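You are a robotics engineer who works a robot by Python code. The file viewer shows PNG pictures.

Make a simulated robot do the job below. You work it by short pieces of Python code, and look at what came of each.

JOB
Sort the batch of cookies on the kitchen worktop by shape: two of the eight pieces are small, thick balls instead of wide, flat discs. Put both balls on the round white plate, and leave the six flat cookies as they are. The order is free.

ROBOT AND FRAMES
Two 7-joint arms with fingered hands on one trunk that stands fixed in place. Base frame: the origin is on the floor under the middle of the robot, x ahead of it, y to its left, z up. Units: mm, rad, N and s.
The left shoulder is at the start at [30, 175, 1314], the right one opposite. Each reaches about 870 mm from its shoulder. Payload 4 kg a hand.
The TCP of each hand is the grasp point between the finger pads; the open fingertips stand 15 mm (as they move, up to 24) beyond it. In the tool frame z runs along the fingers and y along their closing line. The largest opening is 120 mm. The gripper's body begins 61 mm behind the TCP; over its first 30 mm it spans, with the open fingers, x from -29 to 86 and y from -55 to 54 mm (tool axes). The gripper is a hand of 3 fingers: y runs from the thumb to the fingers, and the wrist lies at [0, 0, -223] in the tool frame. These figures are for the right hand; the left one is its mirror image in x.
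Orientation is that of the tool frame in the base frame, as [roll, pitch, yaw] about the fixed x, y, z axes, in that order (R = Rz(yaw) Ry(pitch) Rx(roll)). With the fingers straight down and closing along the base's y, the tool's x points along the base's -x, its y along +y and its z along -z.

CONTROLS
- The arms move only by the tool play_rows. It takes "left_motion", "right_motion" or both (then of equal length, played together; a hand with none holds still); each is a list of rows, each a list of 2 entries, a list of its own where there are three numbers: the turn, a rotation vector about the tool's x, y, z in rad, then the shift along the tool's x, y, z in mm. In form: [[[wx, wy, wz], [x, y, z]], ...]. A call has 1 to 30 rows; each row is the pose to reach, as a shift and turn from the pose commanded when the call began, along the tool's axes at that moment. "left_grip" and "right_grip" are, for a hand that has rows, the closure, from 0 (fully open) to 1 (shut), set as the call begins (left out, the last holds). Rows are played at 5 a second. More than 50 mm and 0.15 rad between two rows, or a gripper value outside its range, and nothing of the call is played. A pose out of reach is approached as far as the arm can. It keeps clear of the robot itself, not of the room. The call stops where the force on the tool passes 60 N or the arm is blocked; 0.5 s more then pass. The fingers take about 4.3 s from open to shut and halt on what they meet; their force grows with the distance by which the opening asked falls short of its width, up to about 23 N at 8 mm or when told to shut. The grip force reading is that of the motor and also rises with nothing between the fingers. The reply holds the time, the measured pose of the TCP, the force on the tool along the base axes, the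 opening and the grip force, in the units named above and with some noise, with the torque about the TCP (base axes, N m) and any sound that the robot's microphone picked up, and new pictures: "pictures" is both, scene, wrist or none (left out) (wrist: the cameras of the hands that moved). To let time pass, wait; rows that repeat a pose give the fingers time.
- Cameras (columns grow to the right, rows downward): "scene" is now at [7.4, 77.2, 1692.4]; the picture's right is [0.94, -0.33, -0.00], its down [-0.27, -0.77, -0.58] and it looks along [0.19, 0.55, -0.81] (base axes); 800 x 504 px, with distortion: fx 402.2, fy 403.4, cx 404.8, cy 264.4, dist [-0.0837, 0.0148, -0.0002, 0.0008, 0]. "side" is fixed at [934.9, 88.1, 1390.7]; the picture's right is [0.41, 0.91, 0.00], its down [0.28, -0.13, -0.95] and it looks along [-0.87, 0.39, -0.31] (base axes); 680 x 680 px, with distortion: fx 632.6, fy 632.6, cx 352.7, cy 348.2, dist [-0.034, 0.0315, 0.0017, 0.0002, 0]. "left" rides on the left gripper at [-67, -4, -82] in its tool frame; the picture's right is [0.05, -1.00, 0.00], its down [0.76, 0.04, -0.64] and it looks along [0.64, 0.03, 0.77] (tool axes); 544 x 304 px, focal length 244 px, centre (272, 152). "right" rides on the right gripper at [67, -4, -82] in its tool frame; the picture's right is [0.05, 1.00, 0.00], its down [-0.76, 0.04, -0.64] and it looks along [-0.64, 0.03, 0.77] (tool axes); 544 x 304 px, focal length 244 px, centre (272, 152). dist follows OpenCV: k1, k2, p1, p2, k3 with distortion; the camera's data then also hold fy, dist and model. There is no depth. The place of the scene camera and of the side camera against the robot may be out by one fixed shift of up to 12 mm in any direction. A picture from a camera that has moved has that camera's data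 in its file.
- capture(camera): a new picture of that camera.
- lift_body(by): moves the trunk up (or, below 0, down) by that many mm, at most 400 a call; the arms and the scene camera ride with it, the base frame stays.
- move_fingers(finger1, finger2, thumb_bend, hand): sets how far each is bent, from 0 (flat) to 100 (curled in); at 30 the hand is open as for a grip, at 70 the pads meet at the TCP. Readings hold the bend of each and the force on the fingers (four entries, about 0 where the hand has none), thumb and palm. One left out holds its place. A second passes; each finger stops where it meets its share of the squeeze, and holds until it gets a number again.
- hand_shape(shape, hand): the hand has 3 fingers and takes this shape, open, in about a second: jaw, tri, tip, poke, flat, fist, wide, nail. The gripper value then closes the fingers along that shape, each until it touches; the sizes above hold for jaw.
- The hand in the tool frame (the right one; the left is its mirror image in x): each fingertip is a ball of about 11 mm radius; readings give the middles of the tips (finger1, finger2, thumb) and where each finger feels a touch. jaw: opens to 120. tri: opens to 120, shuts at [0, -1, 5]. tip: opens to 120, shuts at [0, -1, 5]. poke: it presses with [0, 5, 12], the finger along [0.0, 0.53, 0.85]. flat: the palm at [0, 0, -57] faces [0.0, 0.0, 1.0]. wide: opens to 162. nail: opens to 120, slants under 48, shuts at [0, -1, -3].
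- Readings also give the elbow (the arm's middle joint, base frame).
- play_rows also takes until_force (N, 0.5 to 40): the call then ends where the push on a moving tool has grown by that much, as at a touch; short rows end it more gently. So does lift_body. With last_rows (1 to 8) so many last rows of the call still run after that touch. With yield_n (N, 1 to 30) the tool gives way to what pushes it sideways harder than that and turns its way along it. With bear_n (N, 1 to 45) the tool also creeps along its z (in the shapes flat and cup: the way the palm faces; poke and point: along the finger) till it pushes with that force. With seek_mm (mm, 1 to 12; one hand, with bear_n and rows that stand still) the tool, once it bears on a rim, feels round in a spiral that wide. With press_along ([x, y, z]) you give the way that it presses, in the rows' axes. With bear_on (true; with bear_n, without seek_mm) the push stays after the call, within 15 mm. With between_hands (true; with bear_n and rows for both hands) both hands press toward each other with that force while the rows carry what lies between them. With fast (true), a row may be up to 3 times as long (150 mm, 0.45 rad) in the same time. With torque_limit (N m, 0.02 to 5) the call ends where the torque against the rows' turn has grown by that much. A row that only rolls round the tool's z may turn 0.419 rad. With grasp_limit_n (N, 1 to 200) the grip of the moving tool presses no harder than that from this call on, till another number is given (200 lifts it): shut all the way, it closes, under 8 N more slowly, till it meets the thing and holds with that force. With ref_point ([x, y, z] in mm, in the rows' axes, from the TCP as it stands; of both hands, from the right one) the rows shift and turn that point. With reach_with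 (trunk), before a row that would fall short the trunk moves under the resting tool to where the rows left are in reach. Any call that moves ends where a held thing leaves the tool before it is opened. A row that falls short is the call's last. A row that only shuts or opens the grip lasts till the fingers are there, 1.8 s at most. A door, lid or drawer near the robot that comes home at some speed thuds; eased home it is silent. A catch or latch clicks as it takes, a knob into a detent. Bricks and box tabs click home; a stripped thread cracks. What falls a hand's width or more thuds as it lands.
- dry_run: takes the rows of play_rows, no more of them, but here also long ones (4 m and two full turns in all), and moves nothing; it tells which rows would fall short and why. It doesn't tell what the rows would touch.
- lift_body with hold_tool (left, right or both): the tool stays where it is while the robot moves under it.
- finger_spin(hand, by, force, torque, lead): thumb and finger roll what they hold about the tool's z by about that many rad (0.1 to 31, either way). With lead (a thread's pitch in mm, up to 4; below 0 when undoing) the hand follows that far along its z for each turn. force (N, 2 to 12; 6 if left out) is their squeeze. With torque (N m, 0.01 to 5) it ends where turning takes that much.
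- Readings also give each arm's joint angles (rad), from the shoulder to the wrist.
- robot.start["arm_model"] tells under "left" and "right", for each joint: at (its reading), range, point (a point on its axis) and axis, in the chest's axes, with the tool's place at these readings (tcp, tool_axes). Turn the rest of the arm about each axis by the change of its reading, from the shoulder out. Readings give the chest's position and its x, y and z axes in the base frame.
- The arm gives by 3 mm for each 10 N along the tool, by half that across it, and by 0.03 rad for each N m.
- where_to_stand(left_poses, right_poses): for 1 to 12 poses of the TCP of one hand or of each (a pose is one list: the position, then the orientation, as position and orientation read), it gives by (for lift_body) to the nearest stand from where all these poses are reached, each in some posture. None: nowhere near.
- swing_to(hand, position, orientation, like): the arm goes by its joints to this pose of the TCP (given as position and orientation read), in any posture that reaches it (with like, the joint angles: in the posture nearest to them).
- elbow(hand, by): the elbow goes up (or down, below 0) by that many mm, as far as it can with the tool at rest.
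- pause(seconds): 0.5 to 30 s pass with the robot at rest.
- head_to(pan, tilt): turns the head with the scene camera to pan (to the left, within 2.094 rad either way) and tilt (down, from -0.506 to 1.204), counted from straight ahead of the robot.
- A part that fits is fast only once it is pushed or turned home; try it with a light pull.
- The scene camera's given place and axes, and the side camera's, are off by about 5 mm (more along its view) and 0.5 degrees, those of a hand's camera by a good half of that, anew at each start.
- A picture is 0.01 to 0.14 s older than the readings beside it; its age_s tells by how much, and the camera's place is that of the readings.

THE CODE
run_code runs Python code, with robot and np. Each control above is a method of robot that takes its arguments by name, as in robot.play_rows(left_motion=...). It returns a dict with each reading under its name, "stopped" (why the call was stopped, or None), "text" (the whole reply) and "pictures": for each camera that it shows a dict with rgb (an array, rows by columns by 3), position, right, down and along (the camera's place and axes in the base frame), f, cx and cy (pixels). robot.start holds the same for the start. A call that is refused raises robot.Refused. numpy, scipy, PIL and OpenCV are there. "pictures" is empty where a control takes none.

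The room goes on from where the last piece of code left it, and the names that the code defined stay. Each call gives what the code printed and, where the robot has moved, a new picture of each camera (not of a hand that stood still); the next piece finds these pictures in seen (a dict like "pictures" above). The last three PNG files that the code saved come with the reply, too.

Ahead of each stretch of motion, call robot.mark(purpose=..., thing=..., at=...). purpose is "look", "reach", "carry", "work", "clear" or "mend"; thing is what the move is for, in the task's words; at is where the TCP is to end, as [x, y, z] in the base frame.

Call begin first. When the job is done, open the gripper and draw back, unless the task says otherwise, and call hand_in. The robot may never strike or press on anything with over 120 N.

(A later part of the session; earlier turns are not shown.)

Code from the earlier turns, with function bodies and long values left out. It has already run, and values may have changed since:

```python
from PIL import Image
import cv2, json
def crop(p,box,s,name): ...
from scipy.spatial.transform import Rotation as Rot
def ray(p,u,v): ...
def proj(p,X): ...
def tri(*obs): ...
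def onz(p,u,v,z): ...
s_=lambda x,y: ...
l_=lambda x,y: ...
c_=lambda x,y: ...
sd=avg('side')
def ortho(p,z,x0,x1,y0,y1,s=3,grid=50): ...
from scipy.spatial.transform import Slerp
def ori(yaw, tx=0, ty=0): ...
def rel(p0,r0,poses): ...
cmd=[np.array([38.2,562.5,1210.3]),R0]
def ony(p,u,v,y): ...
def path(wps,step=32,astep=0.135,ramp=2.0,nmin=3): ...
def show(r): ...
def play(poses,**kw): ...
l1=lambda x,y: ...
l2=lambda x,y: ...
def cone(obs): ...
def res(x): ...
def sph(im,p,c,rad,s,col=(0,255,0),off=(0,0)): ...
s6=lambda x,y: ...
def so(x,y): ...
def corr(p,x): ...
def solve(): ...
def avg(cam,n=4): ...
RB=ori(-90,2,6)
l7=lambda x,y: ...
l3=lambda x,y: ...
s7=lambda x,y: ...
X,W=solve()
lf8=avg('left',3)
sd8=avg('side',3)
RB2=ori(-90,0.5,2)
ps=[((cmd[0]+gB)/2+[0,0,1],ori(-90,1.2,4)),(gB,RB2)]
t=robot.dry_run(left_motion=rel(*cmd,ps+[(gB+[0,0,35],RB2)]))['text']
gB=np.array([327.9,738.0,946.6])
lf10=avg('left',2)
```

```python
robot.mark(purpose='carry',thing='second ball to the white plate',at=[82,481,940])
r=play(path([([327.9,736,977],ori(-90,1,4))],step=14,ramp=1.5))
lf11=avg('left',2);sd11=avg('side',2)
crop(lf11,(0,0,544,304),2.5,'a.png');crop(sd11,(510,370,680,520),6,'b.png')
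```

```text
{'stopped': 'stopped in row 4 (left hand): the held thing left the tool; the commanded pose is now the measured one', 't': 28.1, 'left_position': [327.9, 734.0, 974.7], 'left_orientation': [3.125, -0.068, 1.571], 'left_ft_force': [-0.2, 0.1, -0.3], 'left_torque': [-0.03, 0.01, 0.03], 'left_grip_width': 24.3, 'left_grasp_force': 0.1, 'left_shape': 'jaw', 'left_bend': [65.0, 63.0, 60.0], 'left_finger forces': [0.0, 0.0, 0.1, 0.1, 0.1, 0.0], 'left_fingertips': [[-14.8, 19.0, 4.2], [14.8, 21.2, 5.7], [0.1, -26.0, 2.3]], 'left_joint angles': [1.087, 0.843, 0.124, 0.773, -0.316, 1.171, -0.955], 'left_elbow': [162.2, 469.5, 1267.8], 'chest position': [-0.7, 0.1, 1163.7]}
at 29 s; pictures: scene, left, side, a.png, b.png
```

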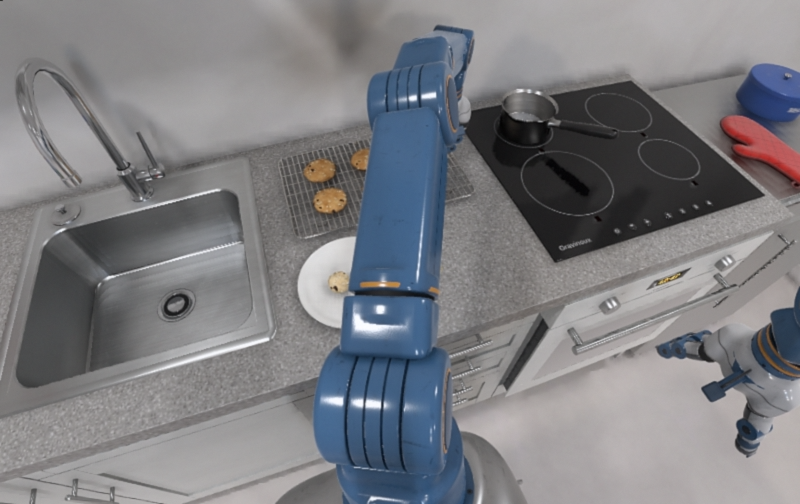

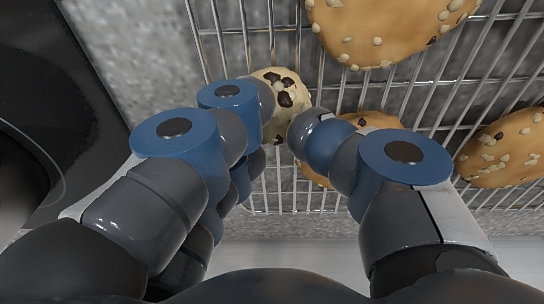

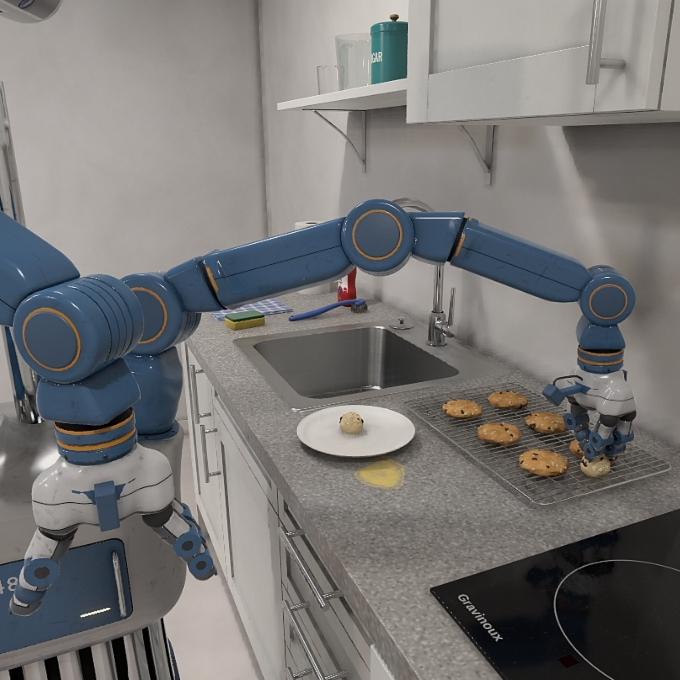

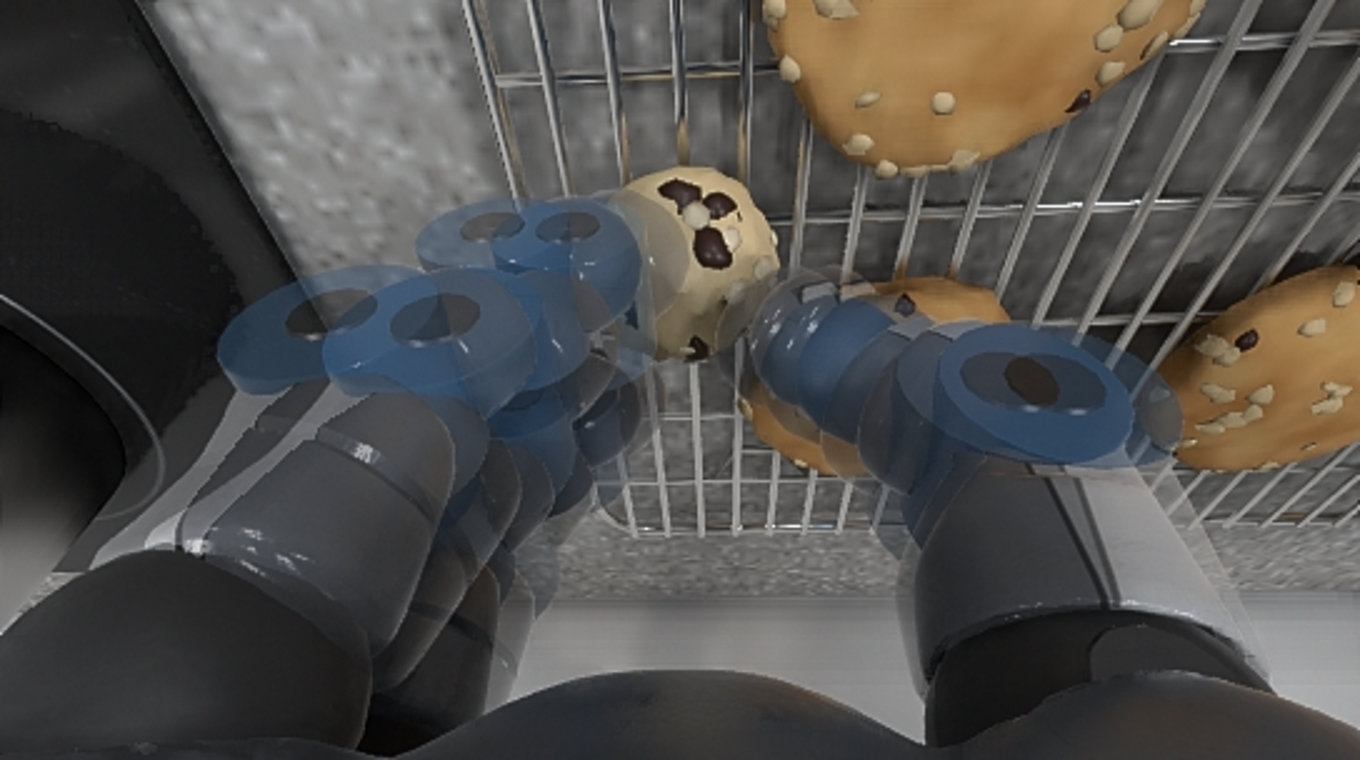

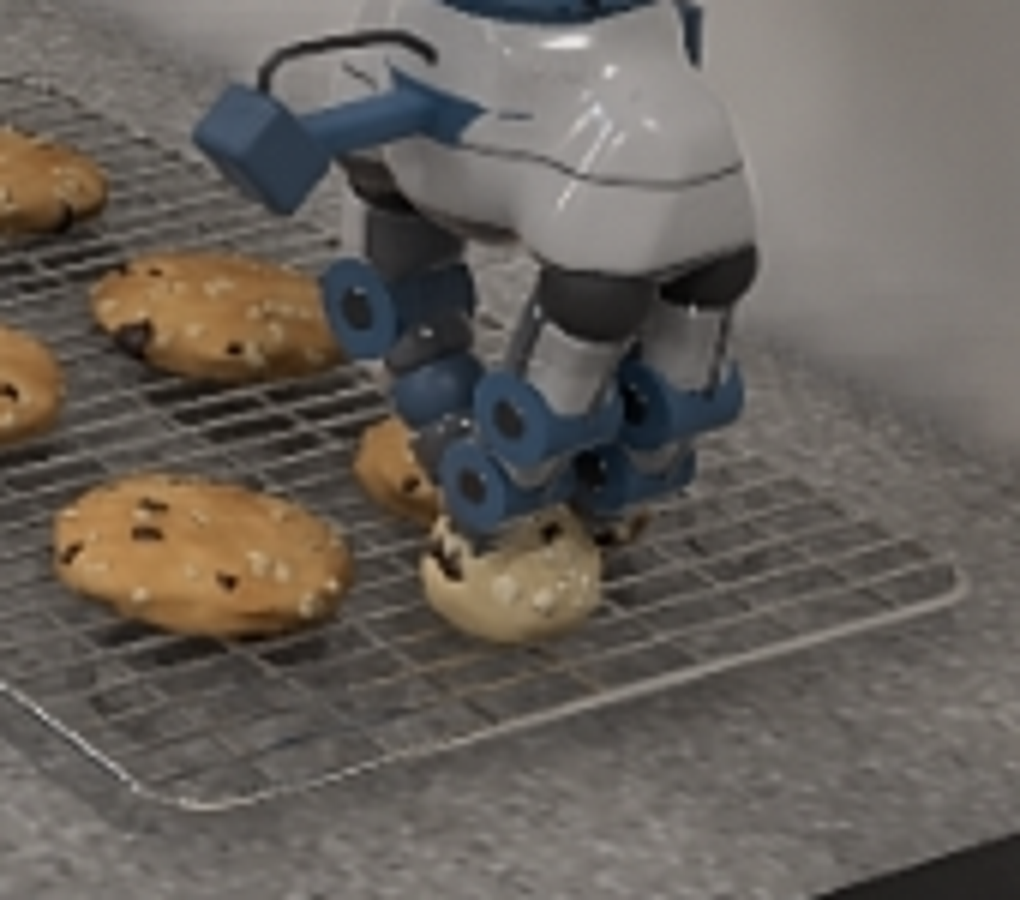

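```python
lf12=avg('left',4);sd12=avg('side',4)
crop(lf12,(0,0,544,304),2.5,'a.png')
ims=[cv2.resize(p['rgb'][y:y+60,x:x+60],None,fx=8,fy=8,interpolation=cv2.INTER_CUBIC) for p,x,y in [(sd,566,430),(sd12,566,430),(sd12,322,392)]]
Image.fromarray(np.hstack(ims)).save('b.png')
l12=lambda x,y:(corr(lf12,X),x/2.5-.5,y/2.5-.5)
print('chip now',onz(*l12(712,247),W['Bc1'][2]),'before',W['Bc1'])
print(cmd[0],cmd[1].as_euler('xyz'))
print(robot.dry_run(left_motion=[[[0,0,0],[0,0,0]]])['text'])
```

```text
chip now [322.38431888 726.21882038 955.09057098] before [323.85198984 725.33124897 955.09057098]
[327.9 734.  974.7] [ 3.125 -0.068  1.571]
every row is in reach
left fingertips at the last pose, as now bent (base frame): [[335.0, 721.0, 968.0], [342.0, 751.0, 968.0], [311.0, 735.0, 971.0]]
at 29 s; pictures: scene, side, a.png, b.png
```

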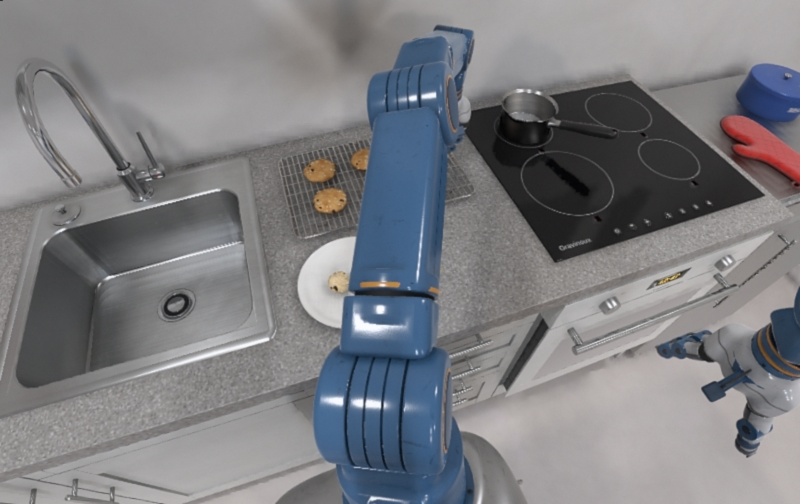

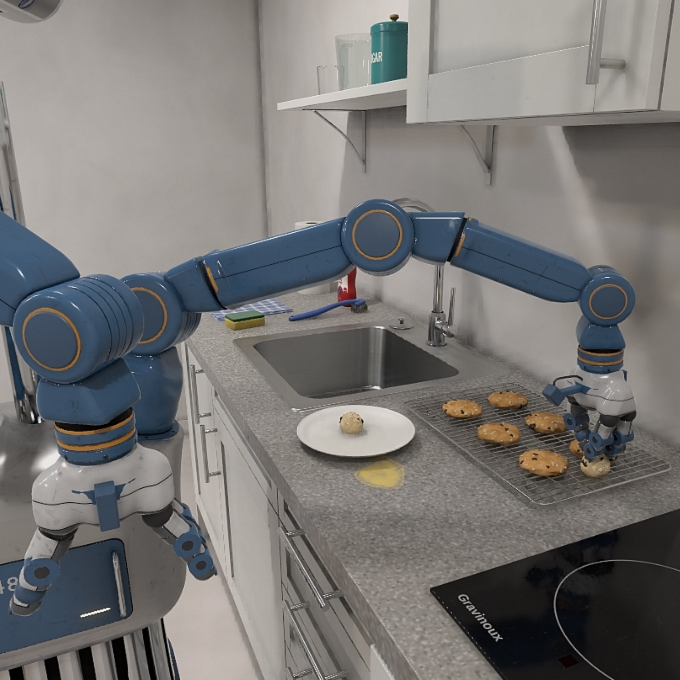

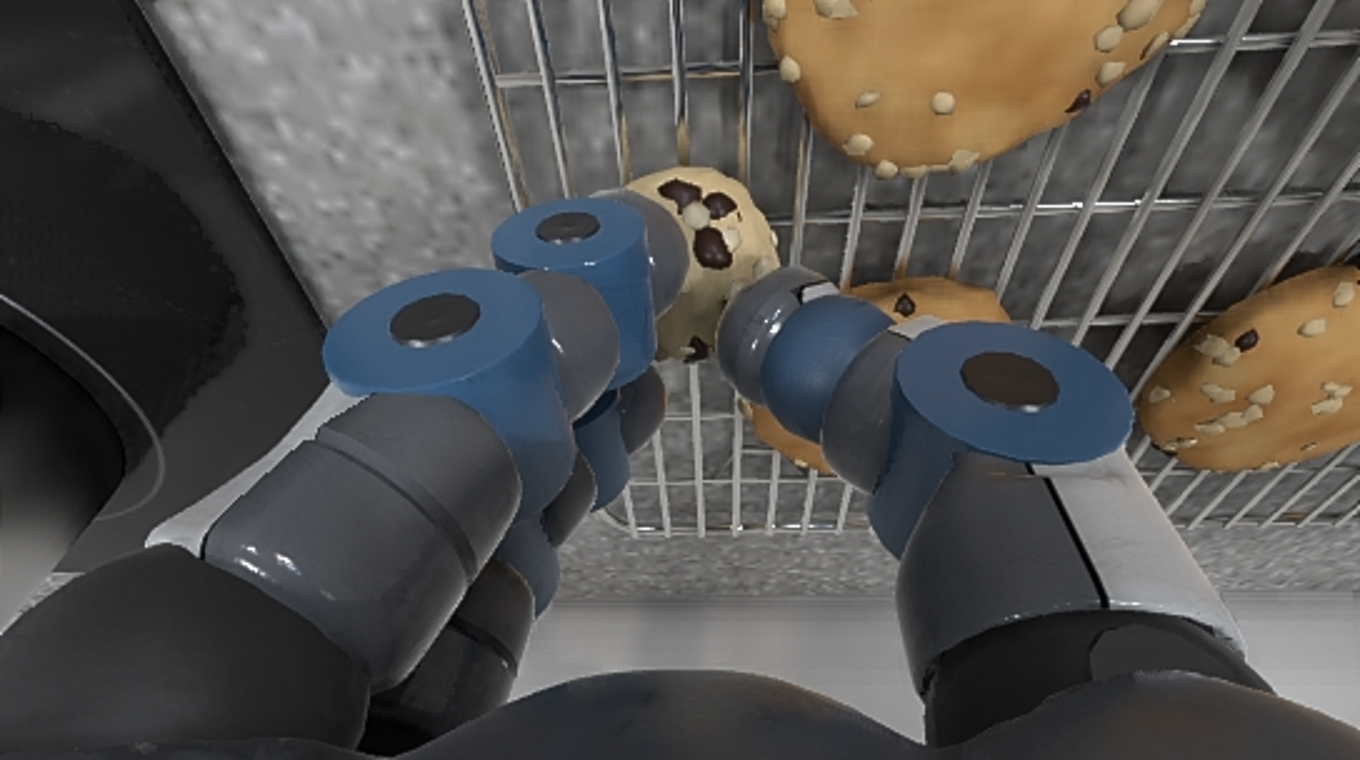

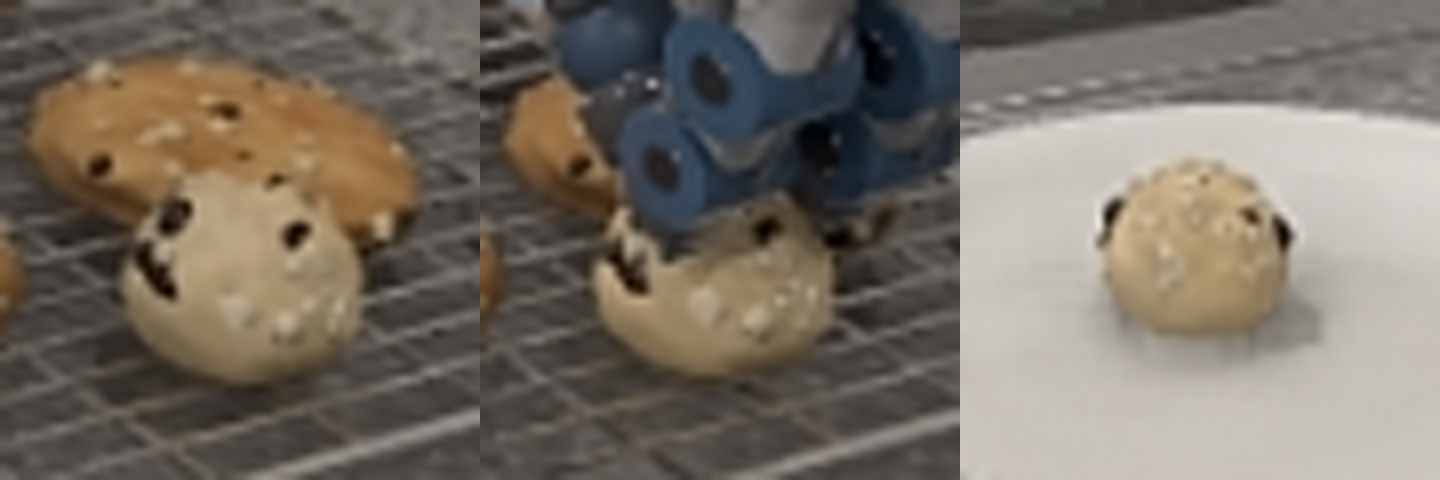

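```python
robot.mark(purpose='mend',thing='grip the second ball anew, lower down',at=[326,737,984])
RB3=ori(-90,0.5,3)
r=play([(np.array([327.5,735,980]),ori(-90,.8,3.5)),(np.array([326.5,736,984]),RB3)],left_grip=0.6)
r=robot.hand_shape(shape='nail',hand='left');show(r)
```

```text
{'stopped': None, 't': 29.7, 'left_position': [328.8, 737.6, 984.3], 'left_orientation': [3.13, -0.054, 1.571], 'left_ft_force': [-0.1, -0.4, 0.8], 'left_torque': [0.02, 0.01, 0.03], 'left_grip_width': 43.5, 'left_grasp_force': 0.0, 'left_shape': 'jaw', 'left_bend': [55.0, 56.0, 55.0], 'left_finger forces': [0.1, 0.0, 0.0, 0.0, 0.1, 0.1], 'left_fingertips': [[-14.8, 31.7, 5.2], [14.8, 32.2, 4.5], [-0.1, -34.6, 4.3]], 'left_joint angles': [1.086, 0.86, 0.126, 0.702, -0.311, 1.237, -0.97], 'left_elbow': [163.5, 469.4, 1261.4], 'chest position': [-0.6, 0.3, 1163.7]}
{'stopped': None, 't': 30.6, 'left_position': [328.8, 737.6, 983.9], 'left_orientation': [3.13, -0.054, 1.571], 'left_ft_force': [-0.7, -0.2, 0.4], 'left_torque': [0.02, 0.02, -0.02], 'left_grip_width': 119.1, 'left_grasp_force': 0.1, 'left_shape': 'nail', 'left_bend': [30.0, 31.0, 30.0], 'left_finger forces': [0.0, 0.1, 0.0, 0.1, 0.0, 0.0], 'left_fingertips': [[-15.0, 69.0, 6.3], [14.3, 68.9, 5.9], [-0.3, -69.3, 3.5]], 'left_joint angles': [1.086, 0.86, 0.126, 0.702, -0.311, 1.237, -0.97], 'left_elbow': [163.5, 469.4, 1261.4], 'chest position': [-0.6, 0.3, 1163.7]}
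at 31 s; pictures: scene, left, side
```

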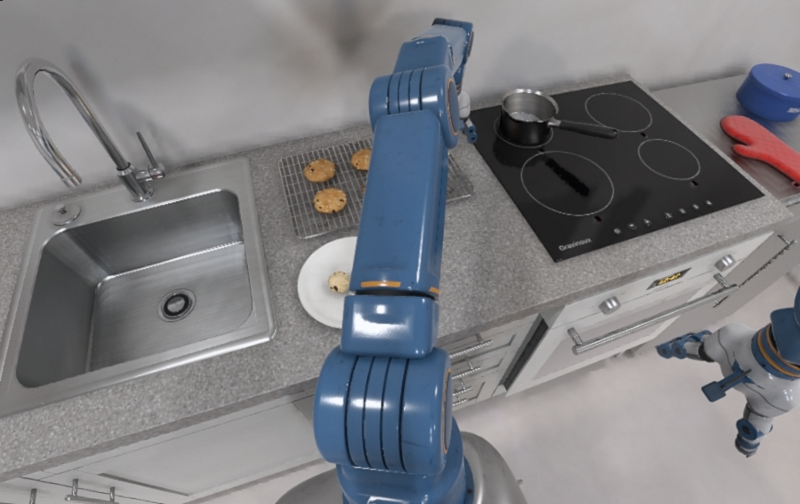

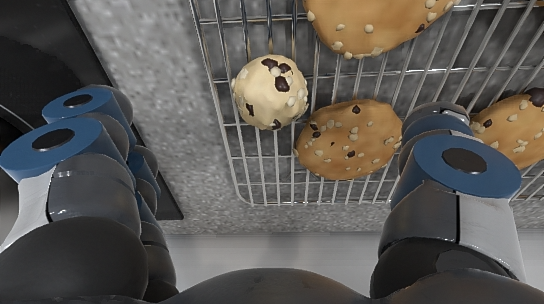

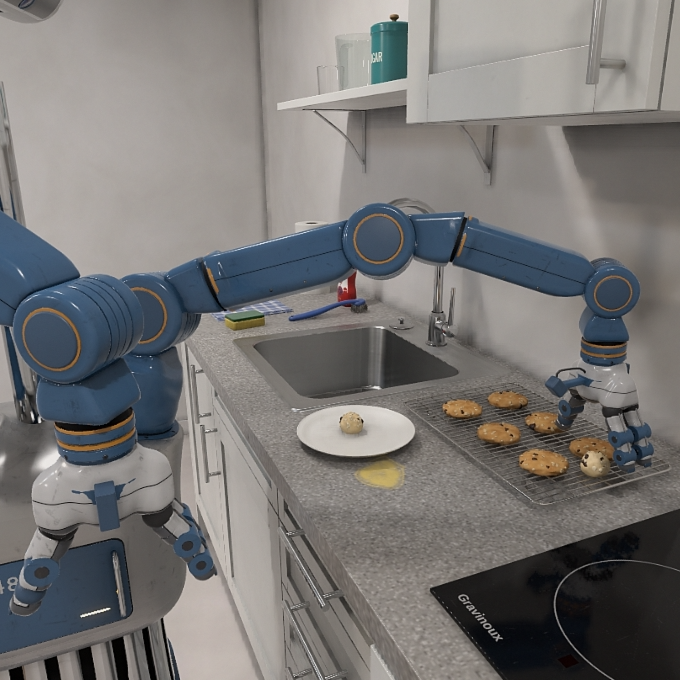

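```python
robot.mark(purpose='mend',thing='grip the second ball anew, lower down',at=[326,737,940])
p0=cmd[0].copy();p1=np.array([324.5,735.6,968])
r=play([(p0+(p1-p0)*t,RB3) for t in np.linspace(0,1,13)[1:]],left_grip=0.6)
lf13=avg('left',3);sd13=avg('side',3);sc13=avg('scene',3)
crop(lf13,(0,0,544,304),2.5,'a.png');crop(sd13,(510,370,680,520),6,'b.png')
print(robot.dry_run(left_motion=[[[0,0,0],[0,0,0]]])['text'])
```

```text
{'stopped': None, 't': 33.3, 'left_position': [324.2, 738.1, 967.9], 'left_orientation': [3.131, -0.057, 1.574], 'left_ft_force': [0.1, -0.8, -0.2], 'left_torque': [0.02, -0.04, 0.02], 'left_grip_width': 47.8, 'left_grasp_force': 0.1, 'left_shape': 'nail', 'left_bend': [58.0, 58.0, 45.0], 'left_finger forces': [0.0, 0.0, 0.0, 0.1, 0.0, 0.0], 'left_fingertips': [[-15.1, 36.0, -2.8], [14.9, 34.7, -3.2], [0.0, -35.8, -5.2]], 'left_joint angles': [1.094, 0.869, 0.124, 0.735, -0.311, 1.196, -0.969], 'left_elbow': [163.0, 469.5, 1257.0], 'chest position': [-0.6, 0.3, 1163.7]}
every row is in reach
left fingertips at the last pose, as now bent (base frame): [[359.0, 722.0, 971.0], [359.0, 752.0, 972.0], [288.0, 737.0, 973.0]]
at 33 s; pictures: scene, left, side, a.png, b.png
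```

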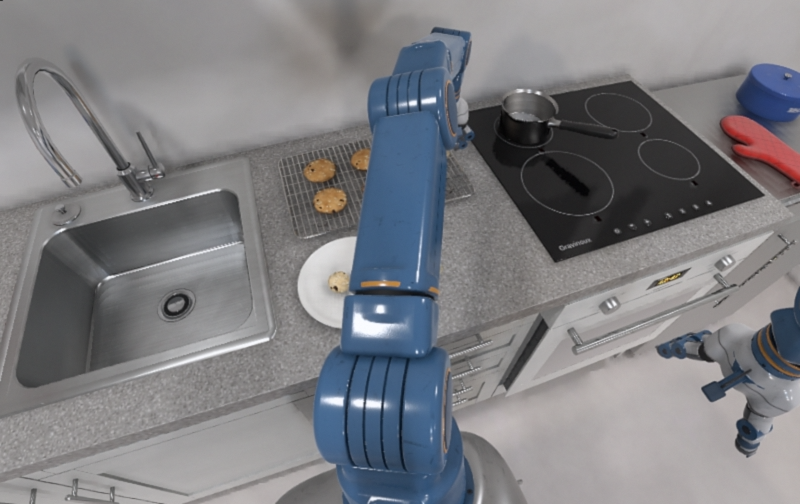

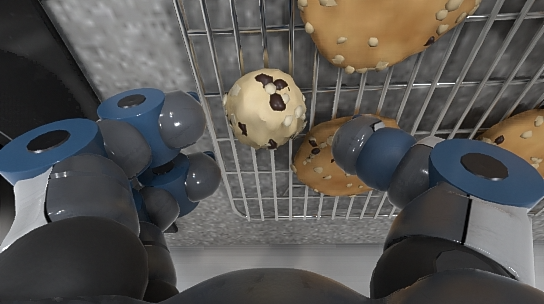

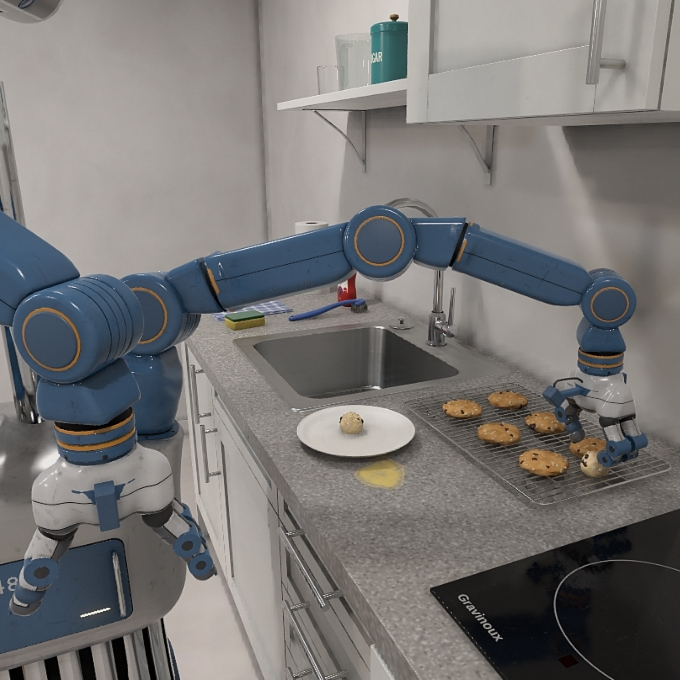

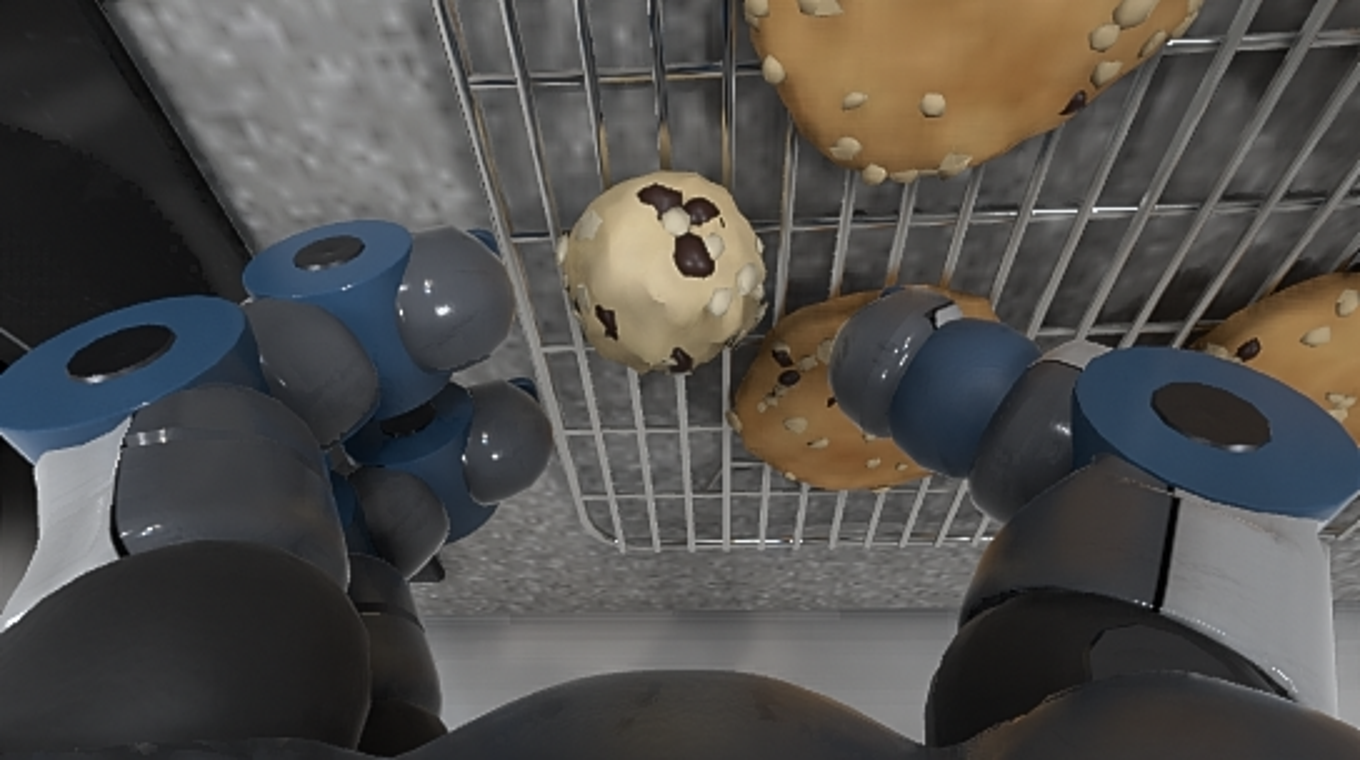

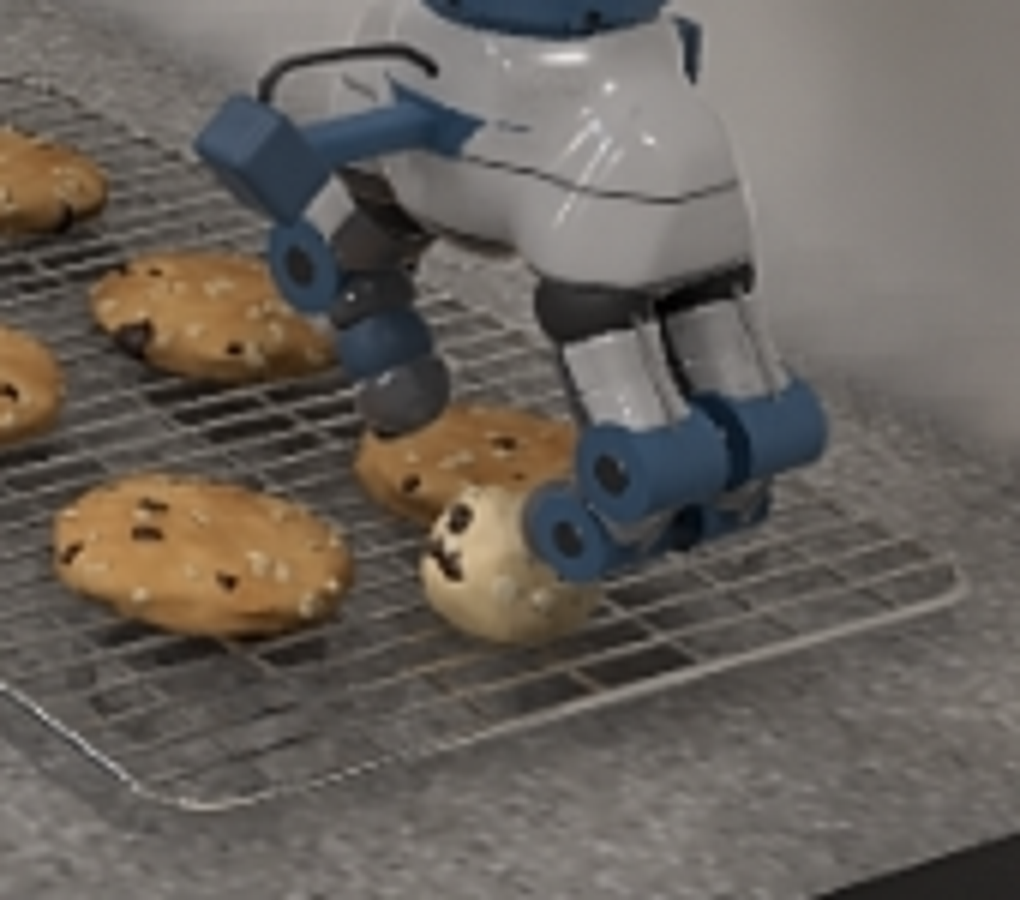

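```python
c13=corr(lf13,X);l13=lambda x,y:(c13,x/2.5-.5,y/2.5-.5)
print('ball',onz(*l13(666,273),942.9),onz(*l13(693,255),W['Bc1'][2])-W['Bc1']+W['B'],onz(*l13(607,322),W['Bc2'][2])-W['Bc2']+W['B'])
Rm=Rot.from_euler('xyz',r['left_orientation']);pm=np.array(r['left_position'])
for (u,v),xs in (((488,232),(-22,-19)),((530,381),(8,11)),((892,287),(-7,-4))):
    o,d=ray(*l13(u,v));o=Rm.inv().apply(o-pm);d=Rm.inv().apply(d)
    print([(o+d*(x-o[0])/d[0]).round(1) for x in xs])
RB4=ori(-90,1.5,0)
print(robot.dry_run(left_motion=rel(*cmd,[([325,737,950],RB4),([325,737,932],RB4),([325,737,965],RB4)]))['text'])
```

```text
ball [327.22835351 737.19077834 942.9       ] [327.89776481 738.45978007 942.89102392] [327.9231791  738.70550736 942.89102392]
[array([-22. ,  29.8,   5.8]), array([-19. ,  32.1,  12.2])]
[array([ 8. , 29. ,  4.5]), array([11. , 30.3,  8.2])]
[array([ -7. , -37.7,   8.3]), array([ -4. , -39.5,  13.2])]
every row is in reach
left fingertips at the last pose, as now bent (base frame): [[360.0, 723.0, 969.0], [360.0, 753.0, 969.0], [289.0, 738.0, 969.0]]
at 33 s; pictures: scene, side
```

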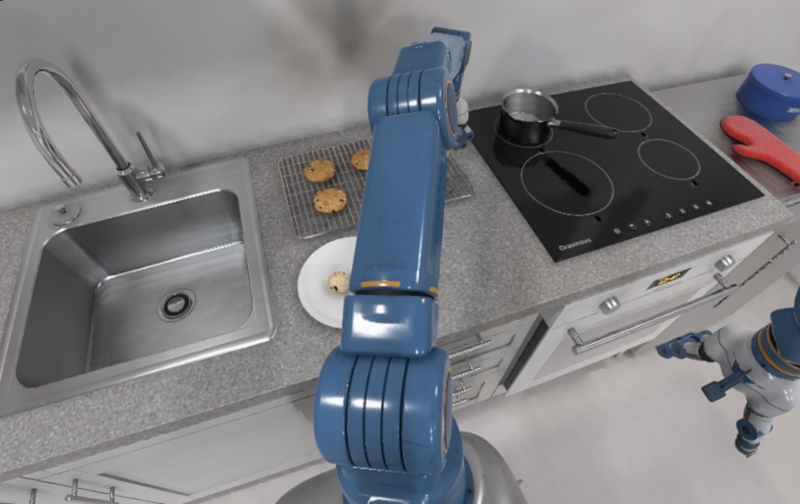

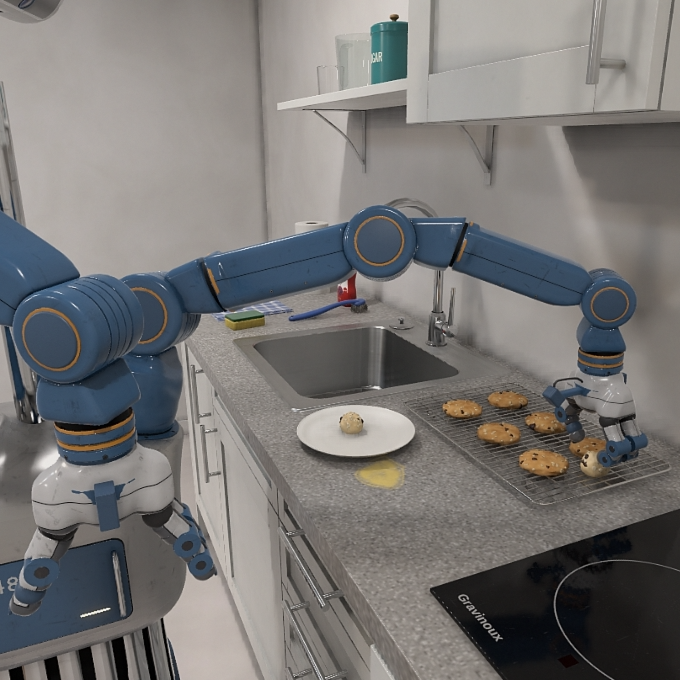

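```python
RB4=ori(-90,1.5,0.7)
robot.mark(purpose='mend',thing='grip the second ball anew, lower down',at=[325,738,938])
zs=[963,958,953,948,944,941,939,937.5,936,934.5,933,931.5]
sl=Slerp([0,1],Rot.concatenate([cmd[1],RB4]))
r=play([(np.array([324.8,736.0,z]),sl(min(1,(i+1)/4))) for i,z in enumerate(zs)],until_force=2.0)
lf14=avg('left',3);sd14=avg('side',3)
crop(lf14,(0,0,544,304),2.5,'a.png');crop(sd14,(510,370,680,520),6,'b.png')
```

```text
{'stopped': "stopped in row 10 (left hand): the force on the tool changed by as much as was asked; the commanded pose now lies on the row's line, as far along as the tool got", 't': 35.7, 'left_position': [324.8, 736.7, 938.1], 'left_orientation': [3.116, -0.017, 1.573], 'left_ft_force': [-0.5, 0.3, -0.1], 'left_torque': [-0.04, 0.01, 0.03], 'left_grip_width': 48.0, 'left_grasp_force': 0.0, 'left_shape': 'nail', 'left_bend': [58.0, 58.0, 45.0], 'left_finger forces': [0.1, 0.0, 0.0, 0.1, 0.8, 0.1], 'left_fingertips': [[-15.1, 36.0, -2.8], [14.9, 34.7, -3.2], [0.0, -35.8, -5.2]], 'left_touch': [None, None, [-8.1, -35.2, 8.5]], 'left_joint angles': [1.112, 0.956, 0.138, 0.649, -0.286, 1.216, -0.998], 'left_elbow': [163.3, 476.0, 1227.1], 'chest position': [-0.7, 0.2, 1163.7]}
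at 36 s; pictures: scene, left, side, a.png, b.png
```

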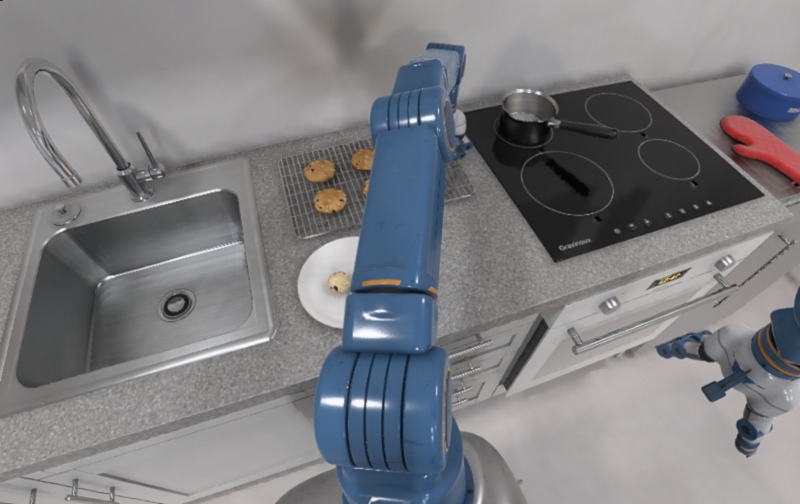

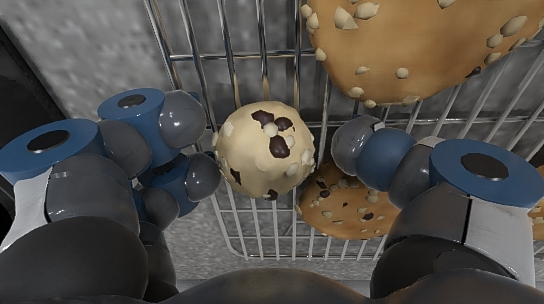

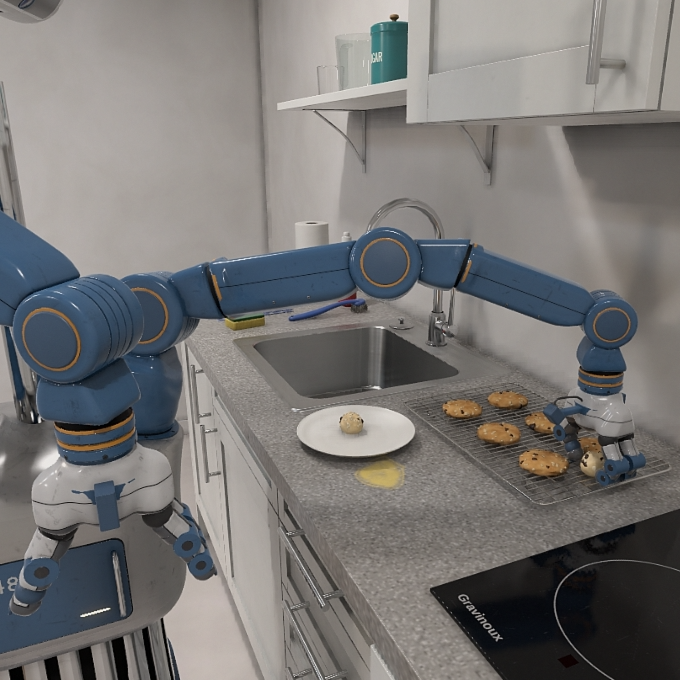

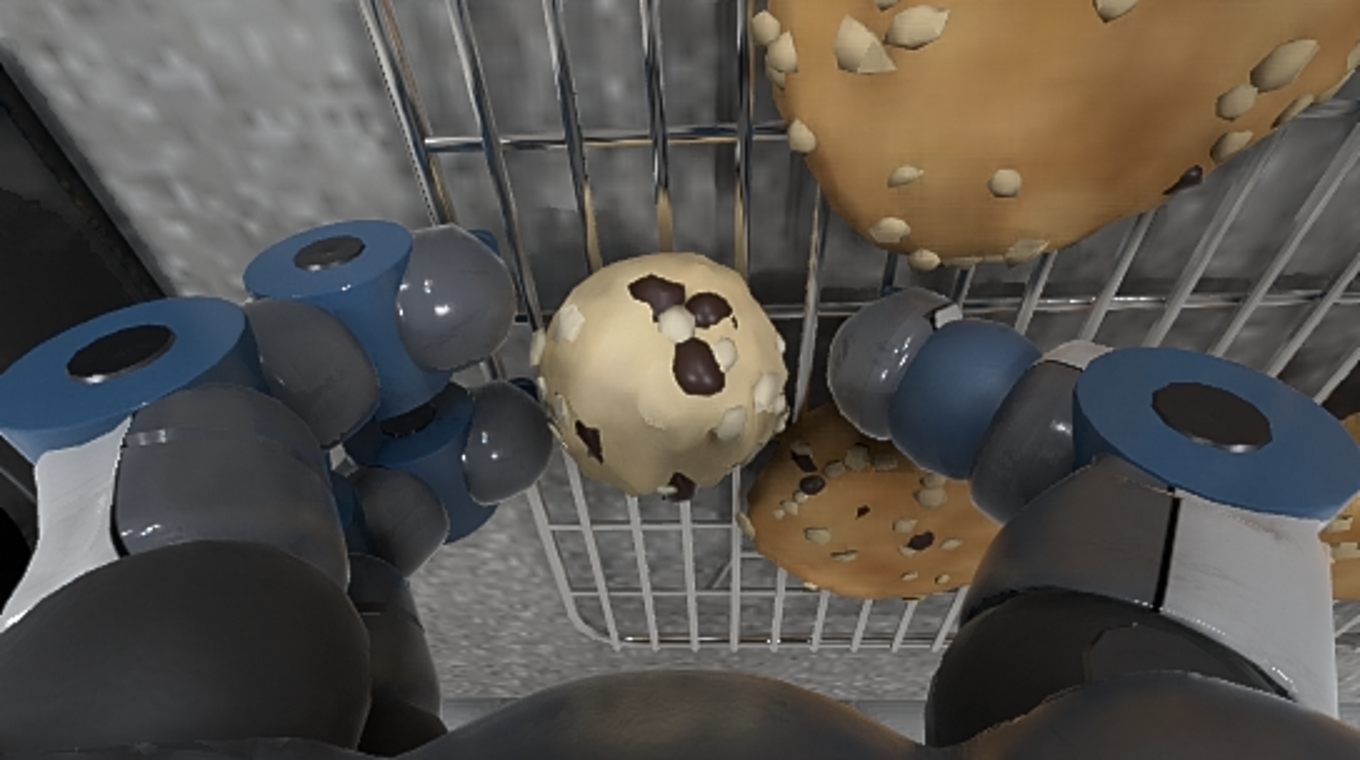

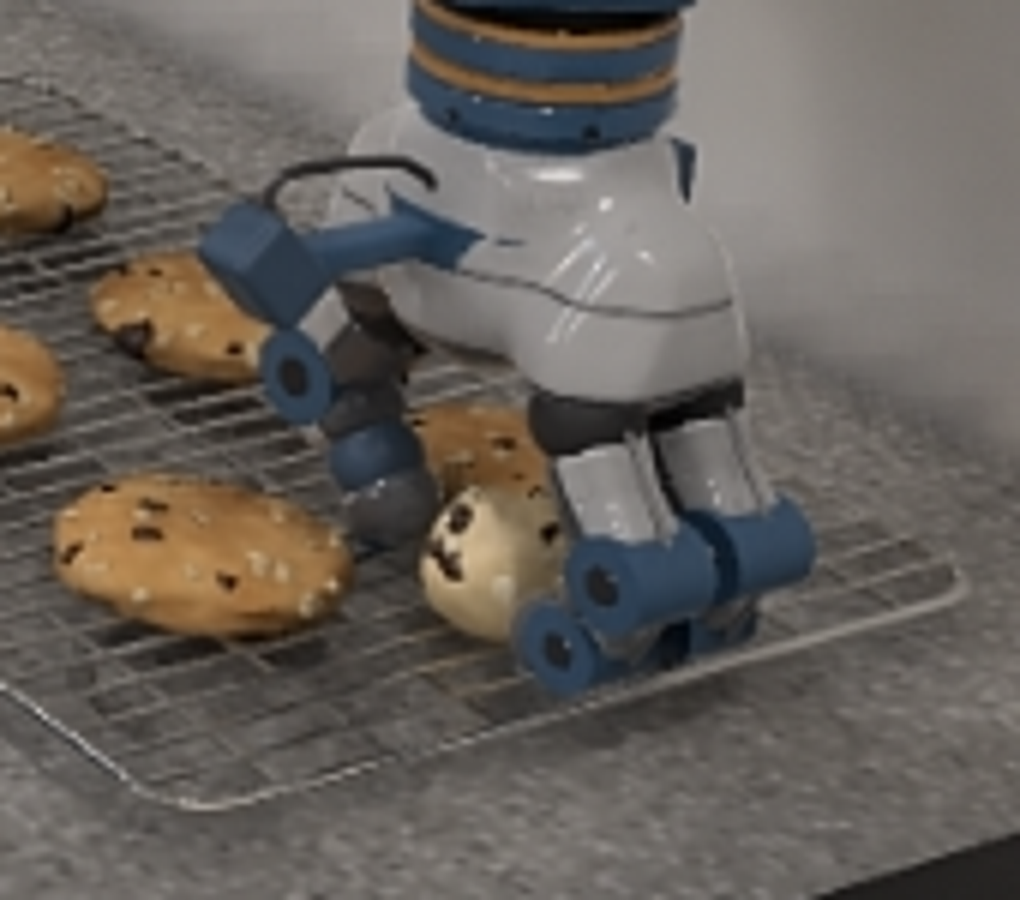

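```python
cmd[:]=[np.array([324.8,736.7,938.0]),RB4]
RB5=ori(-90,0.2,0.7)
r=play([(np.array([324.8,737.2,937.2]),RB5)]*7,left_grip=1.0,grasp_limit_n=7,bear_n=2)
print(r['text'][:300])
lf15=avg('left',1);sd15=avg('side',1)
crop(lf15,(0,0,544,304),2.5,'a.png');crop(sd15,(510,370,680,520),6,'b.png')
```

```text
{'stopped': None, 't': 37.6, 'left_position': [324.9, 737.6, 937.4], 'left_orientation': [3.137, -0.013, 1.573], 'left_ft_force': [-0.8, 0.0, 2.5], 'left_mean force': [-0.16, -0.08, 1.1], 'left_torque': [0.0, 0.02, 0.03], 'left_grip_width': 29.7, 'left_grasp_force': 6.6, 'left_shape': 'nail', 'left_bend': [67.0, 65.0, 54.0], 'left_finger forces': [1.4, 2.5, 0.0, 0.1, 5.8, 0.1], 'left_fingertips': [[-16.1, 24.4, -3.2], [16.6, 25.5, -3.5], [0.4, -26.5, -4.3]], 'left_touch': [[-9.5, 17.5, -3.9], [9.8, 19.2, -1.9], [-2.0, -19.3, 1.0]], 'left_joint angles': [1.101, 0.981, 0.127, 0.602, -0.295, 1.251, -0.997], 'left_elbow': [165.0, 474.6, 1219.8], 'chest position': [-0.7, 0.1, 1163.7]}
t: 37.6
left_position: [324.9, 737.6, 937.4]
left_orientation: [3.137, -0.013, 1.573]
left_ft_force: [-0.8, 0.0, 2.5]
left_mean force: [-0.16, -0.08, 1.1]
left_torque: [0.0, 0.02, 0.03]
left_grip_width: 29.7
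left_grasp_force: 6.6
left_shape: nail
left_bend: [67.0, 65.0, 54.0]
left_finger forces: [1.
at 38 s; pictures: scene, left, side, a.png, b.png
```

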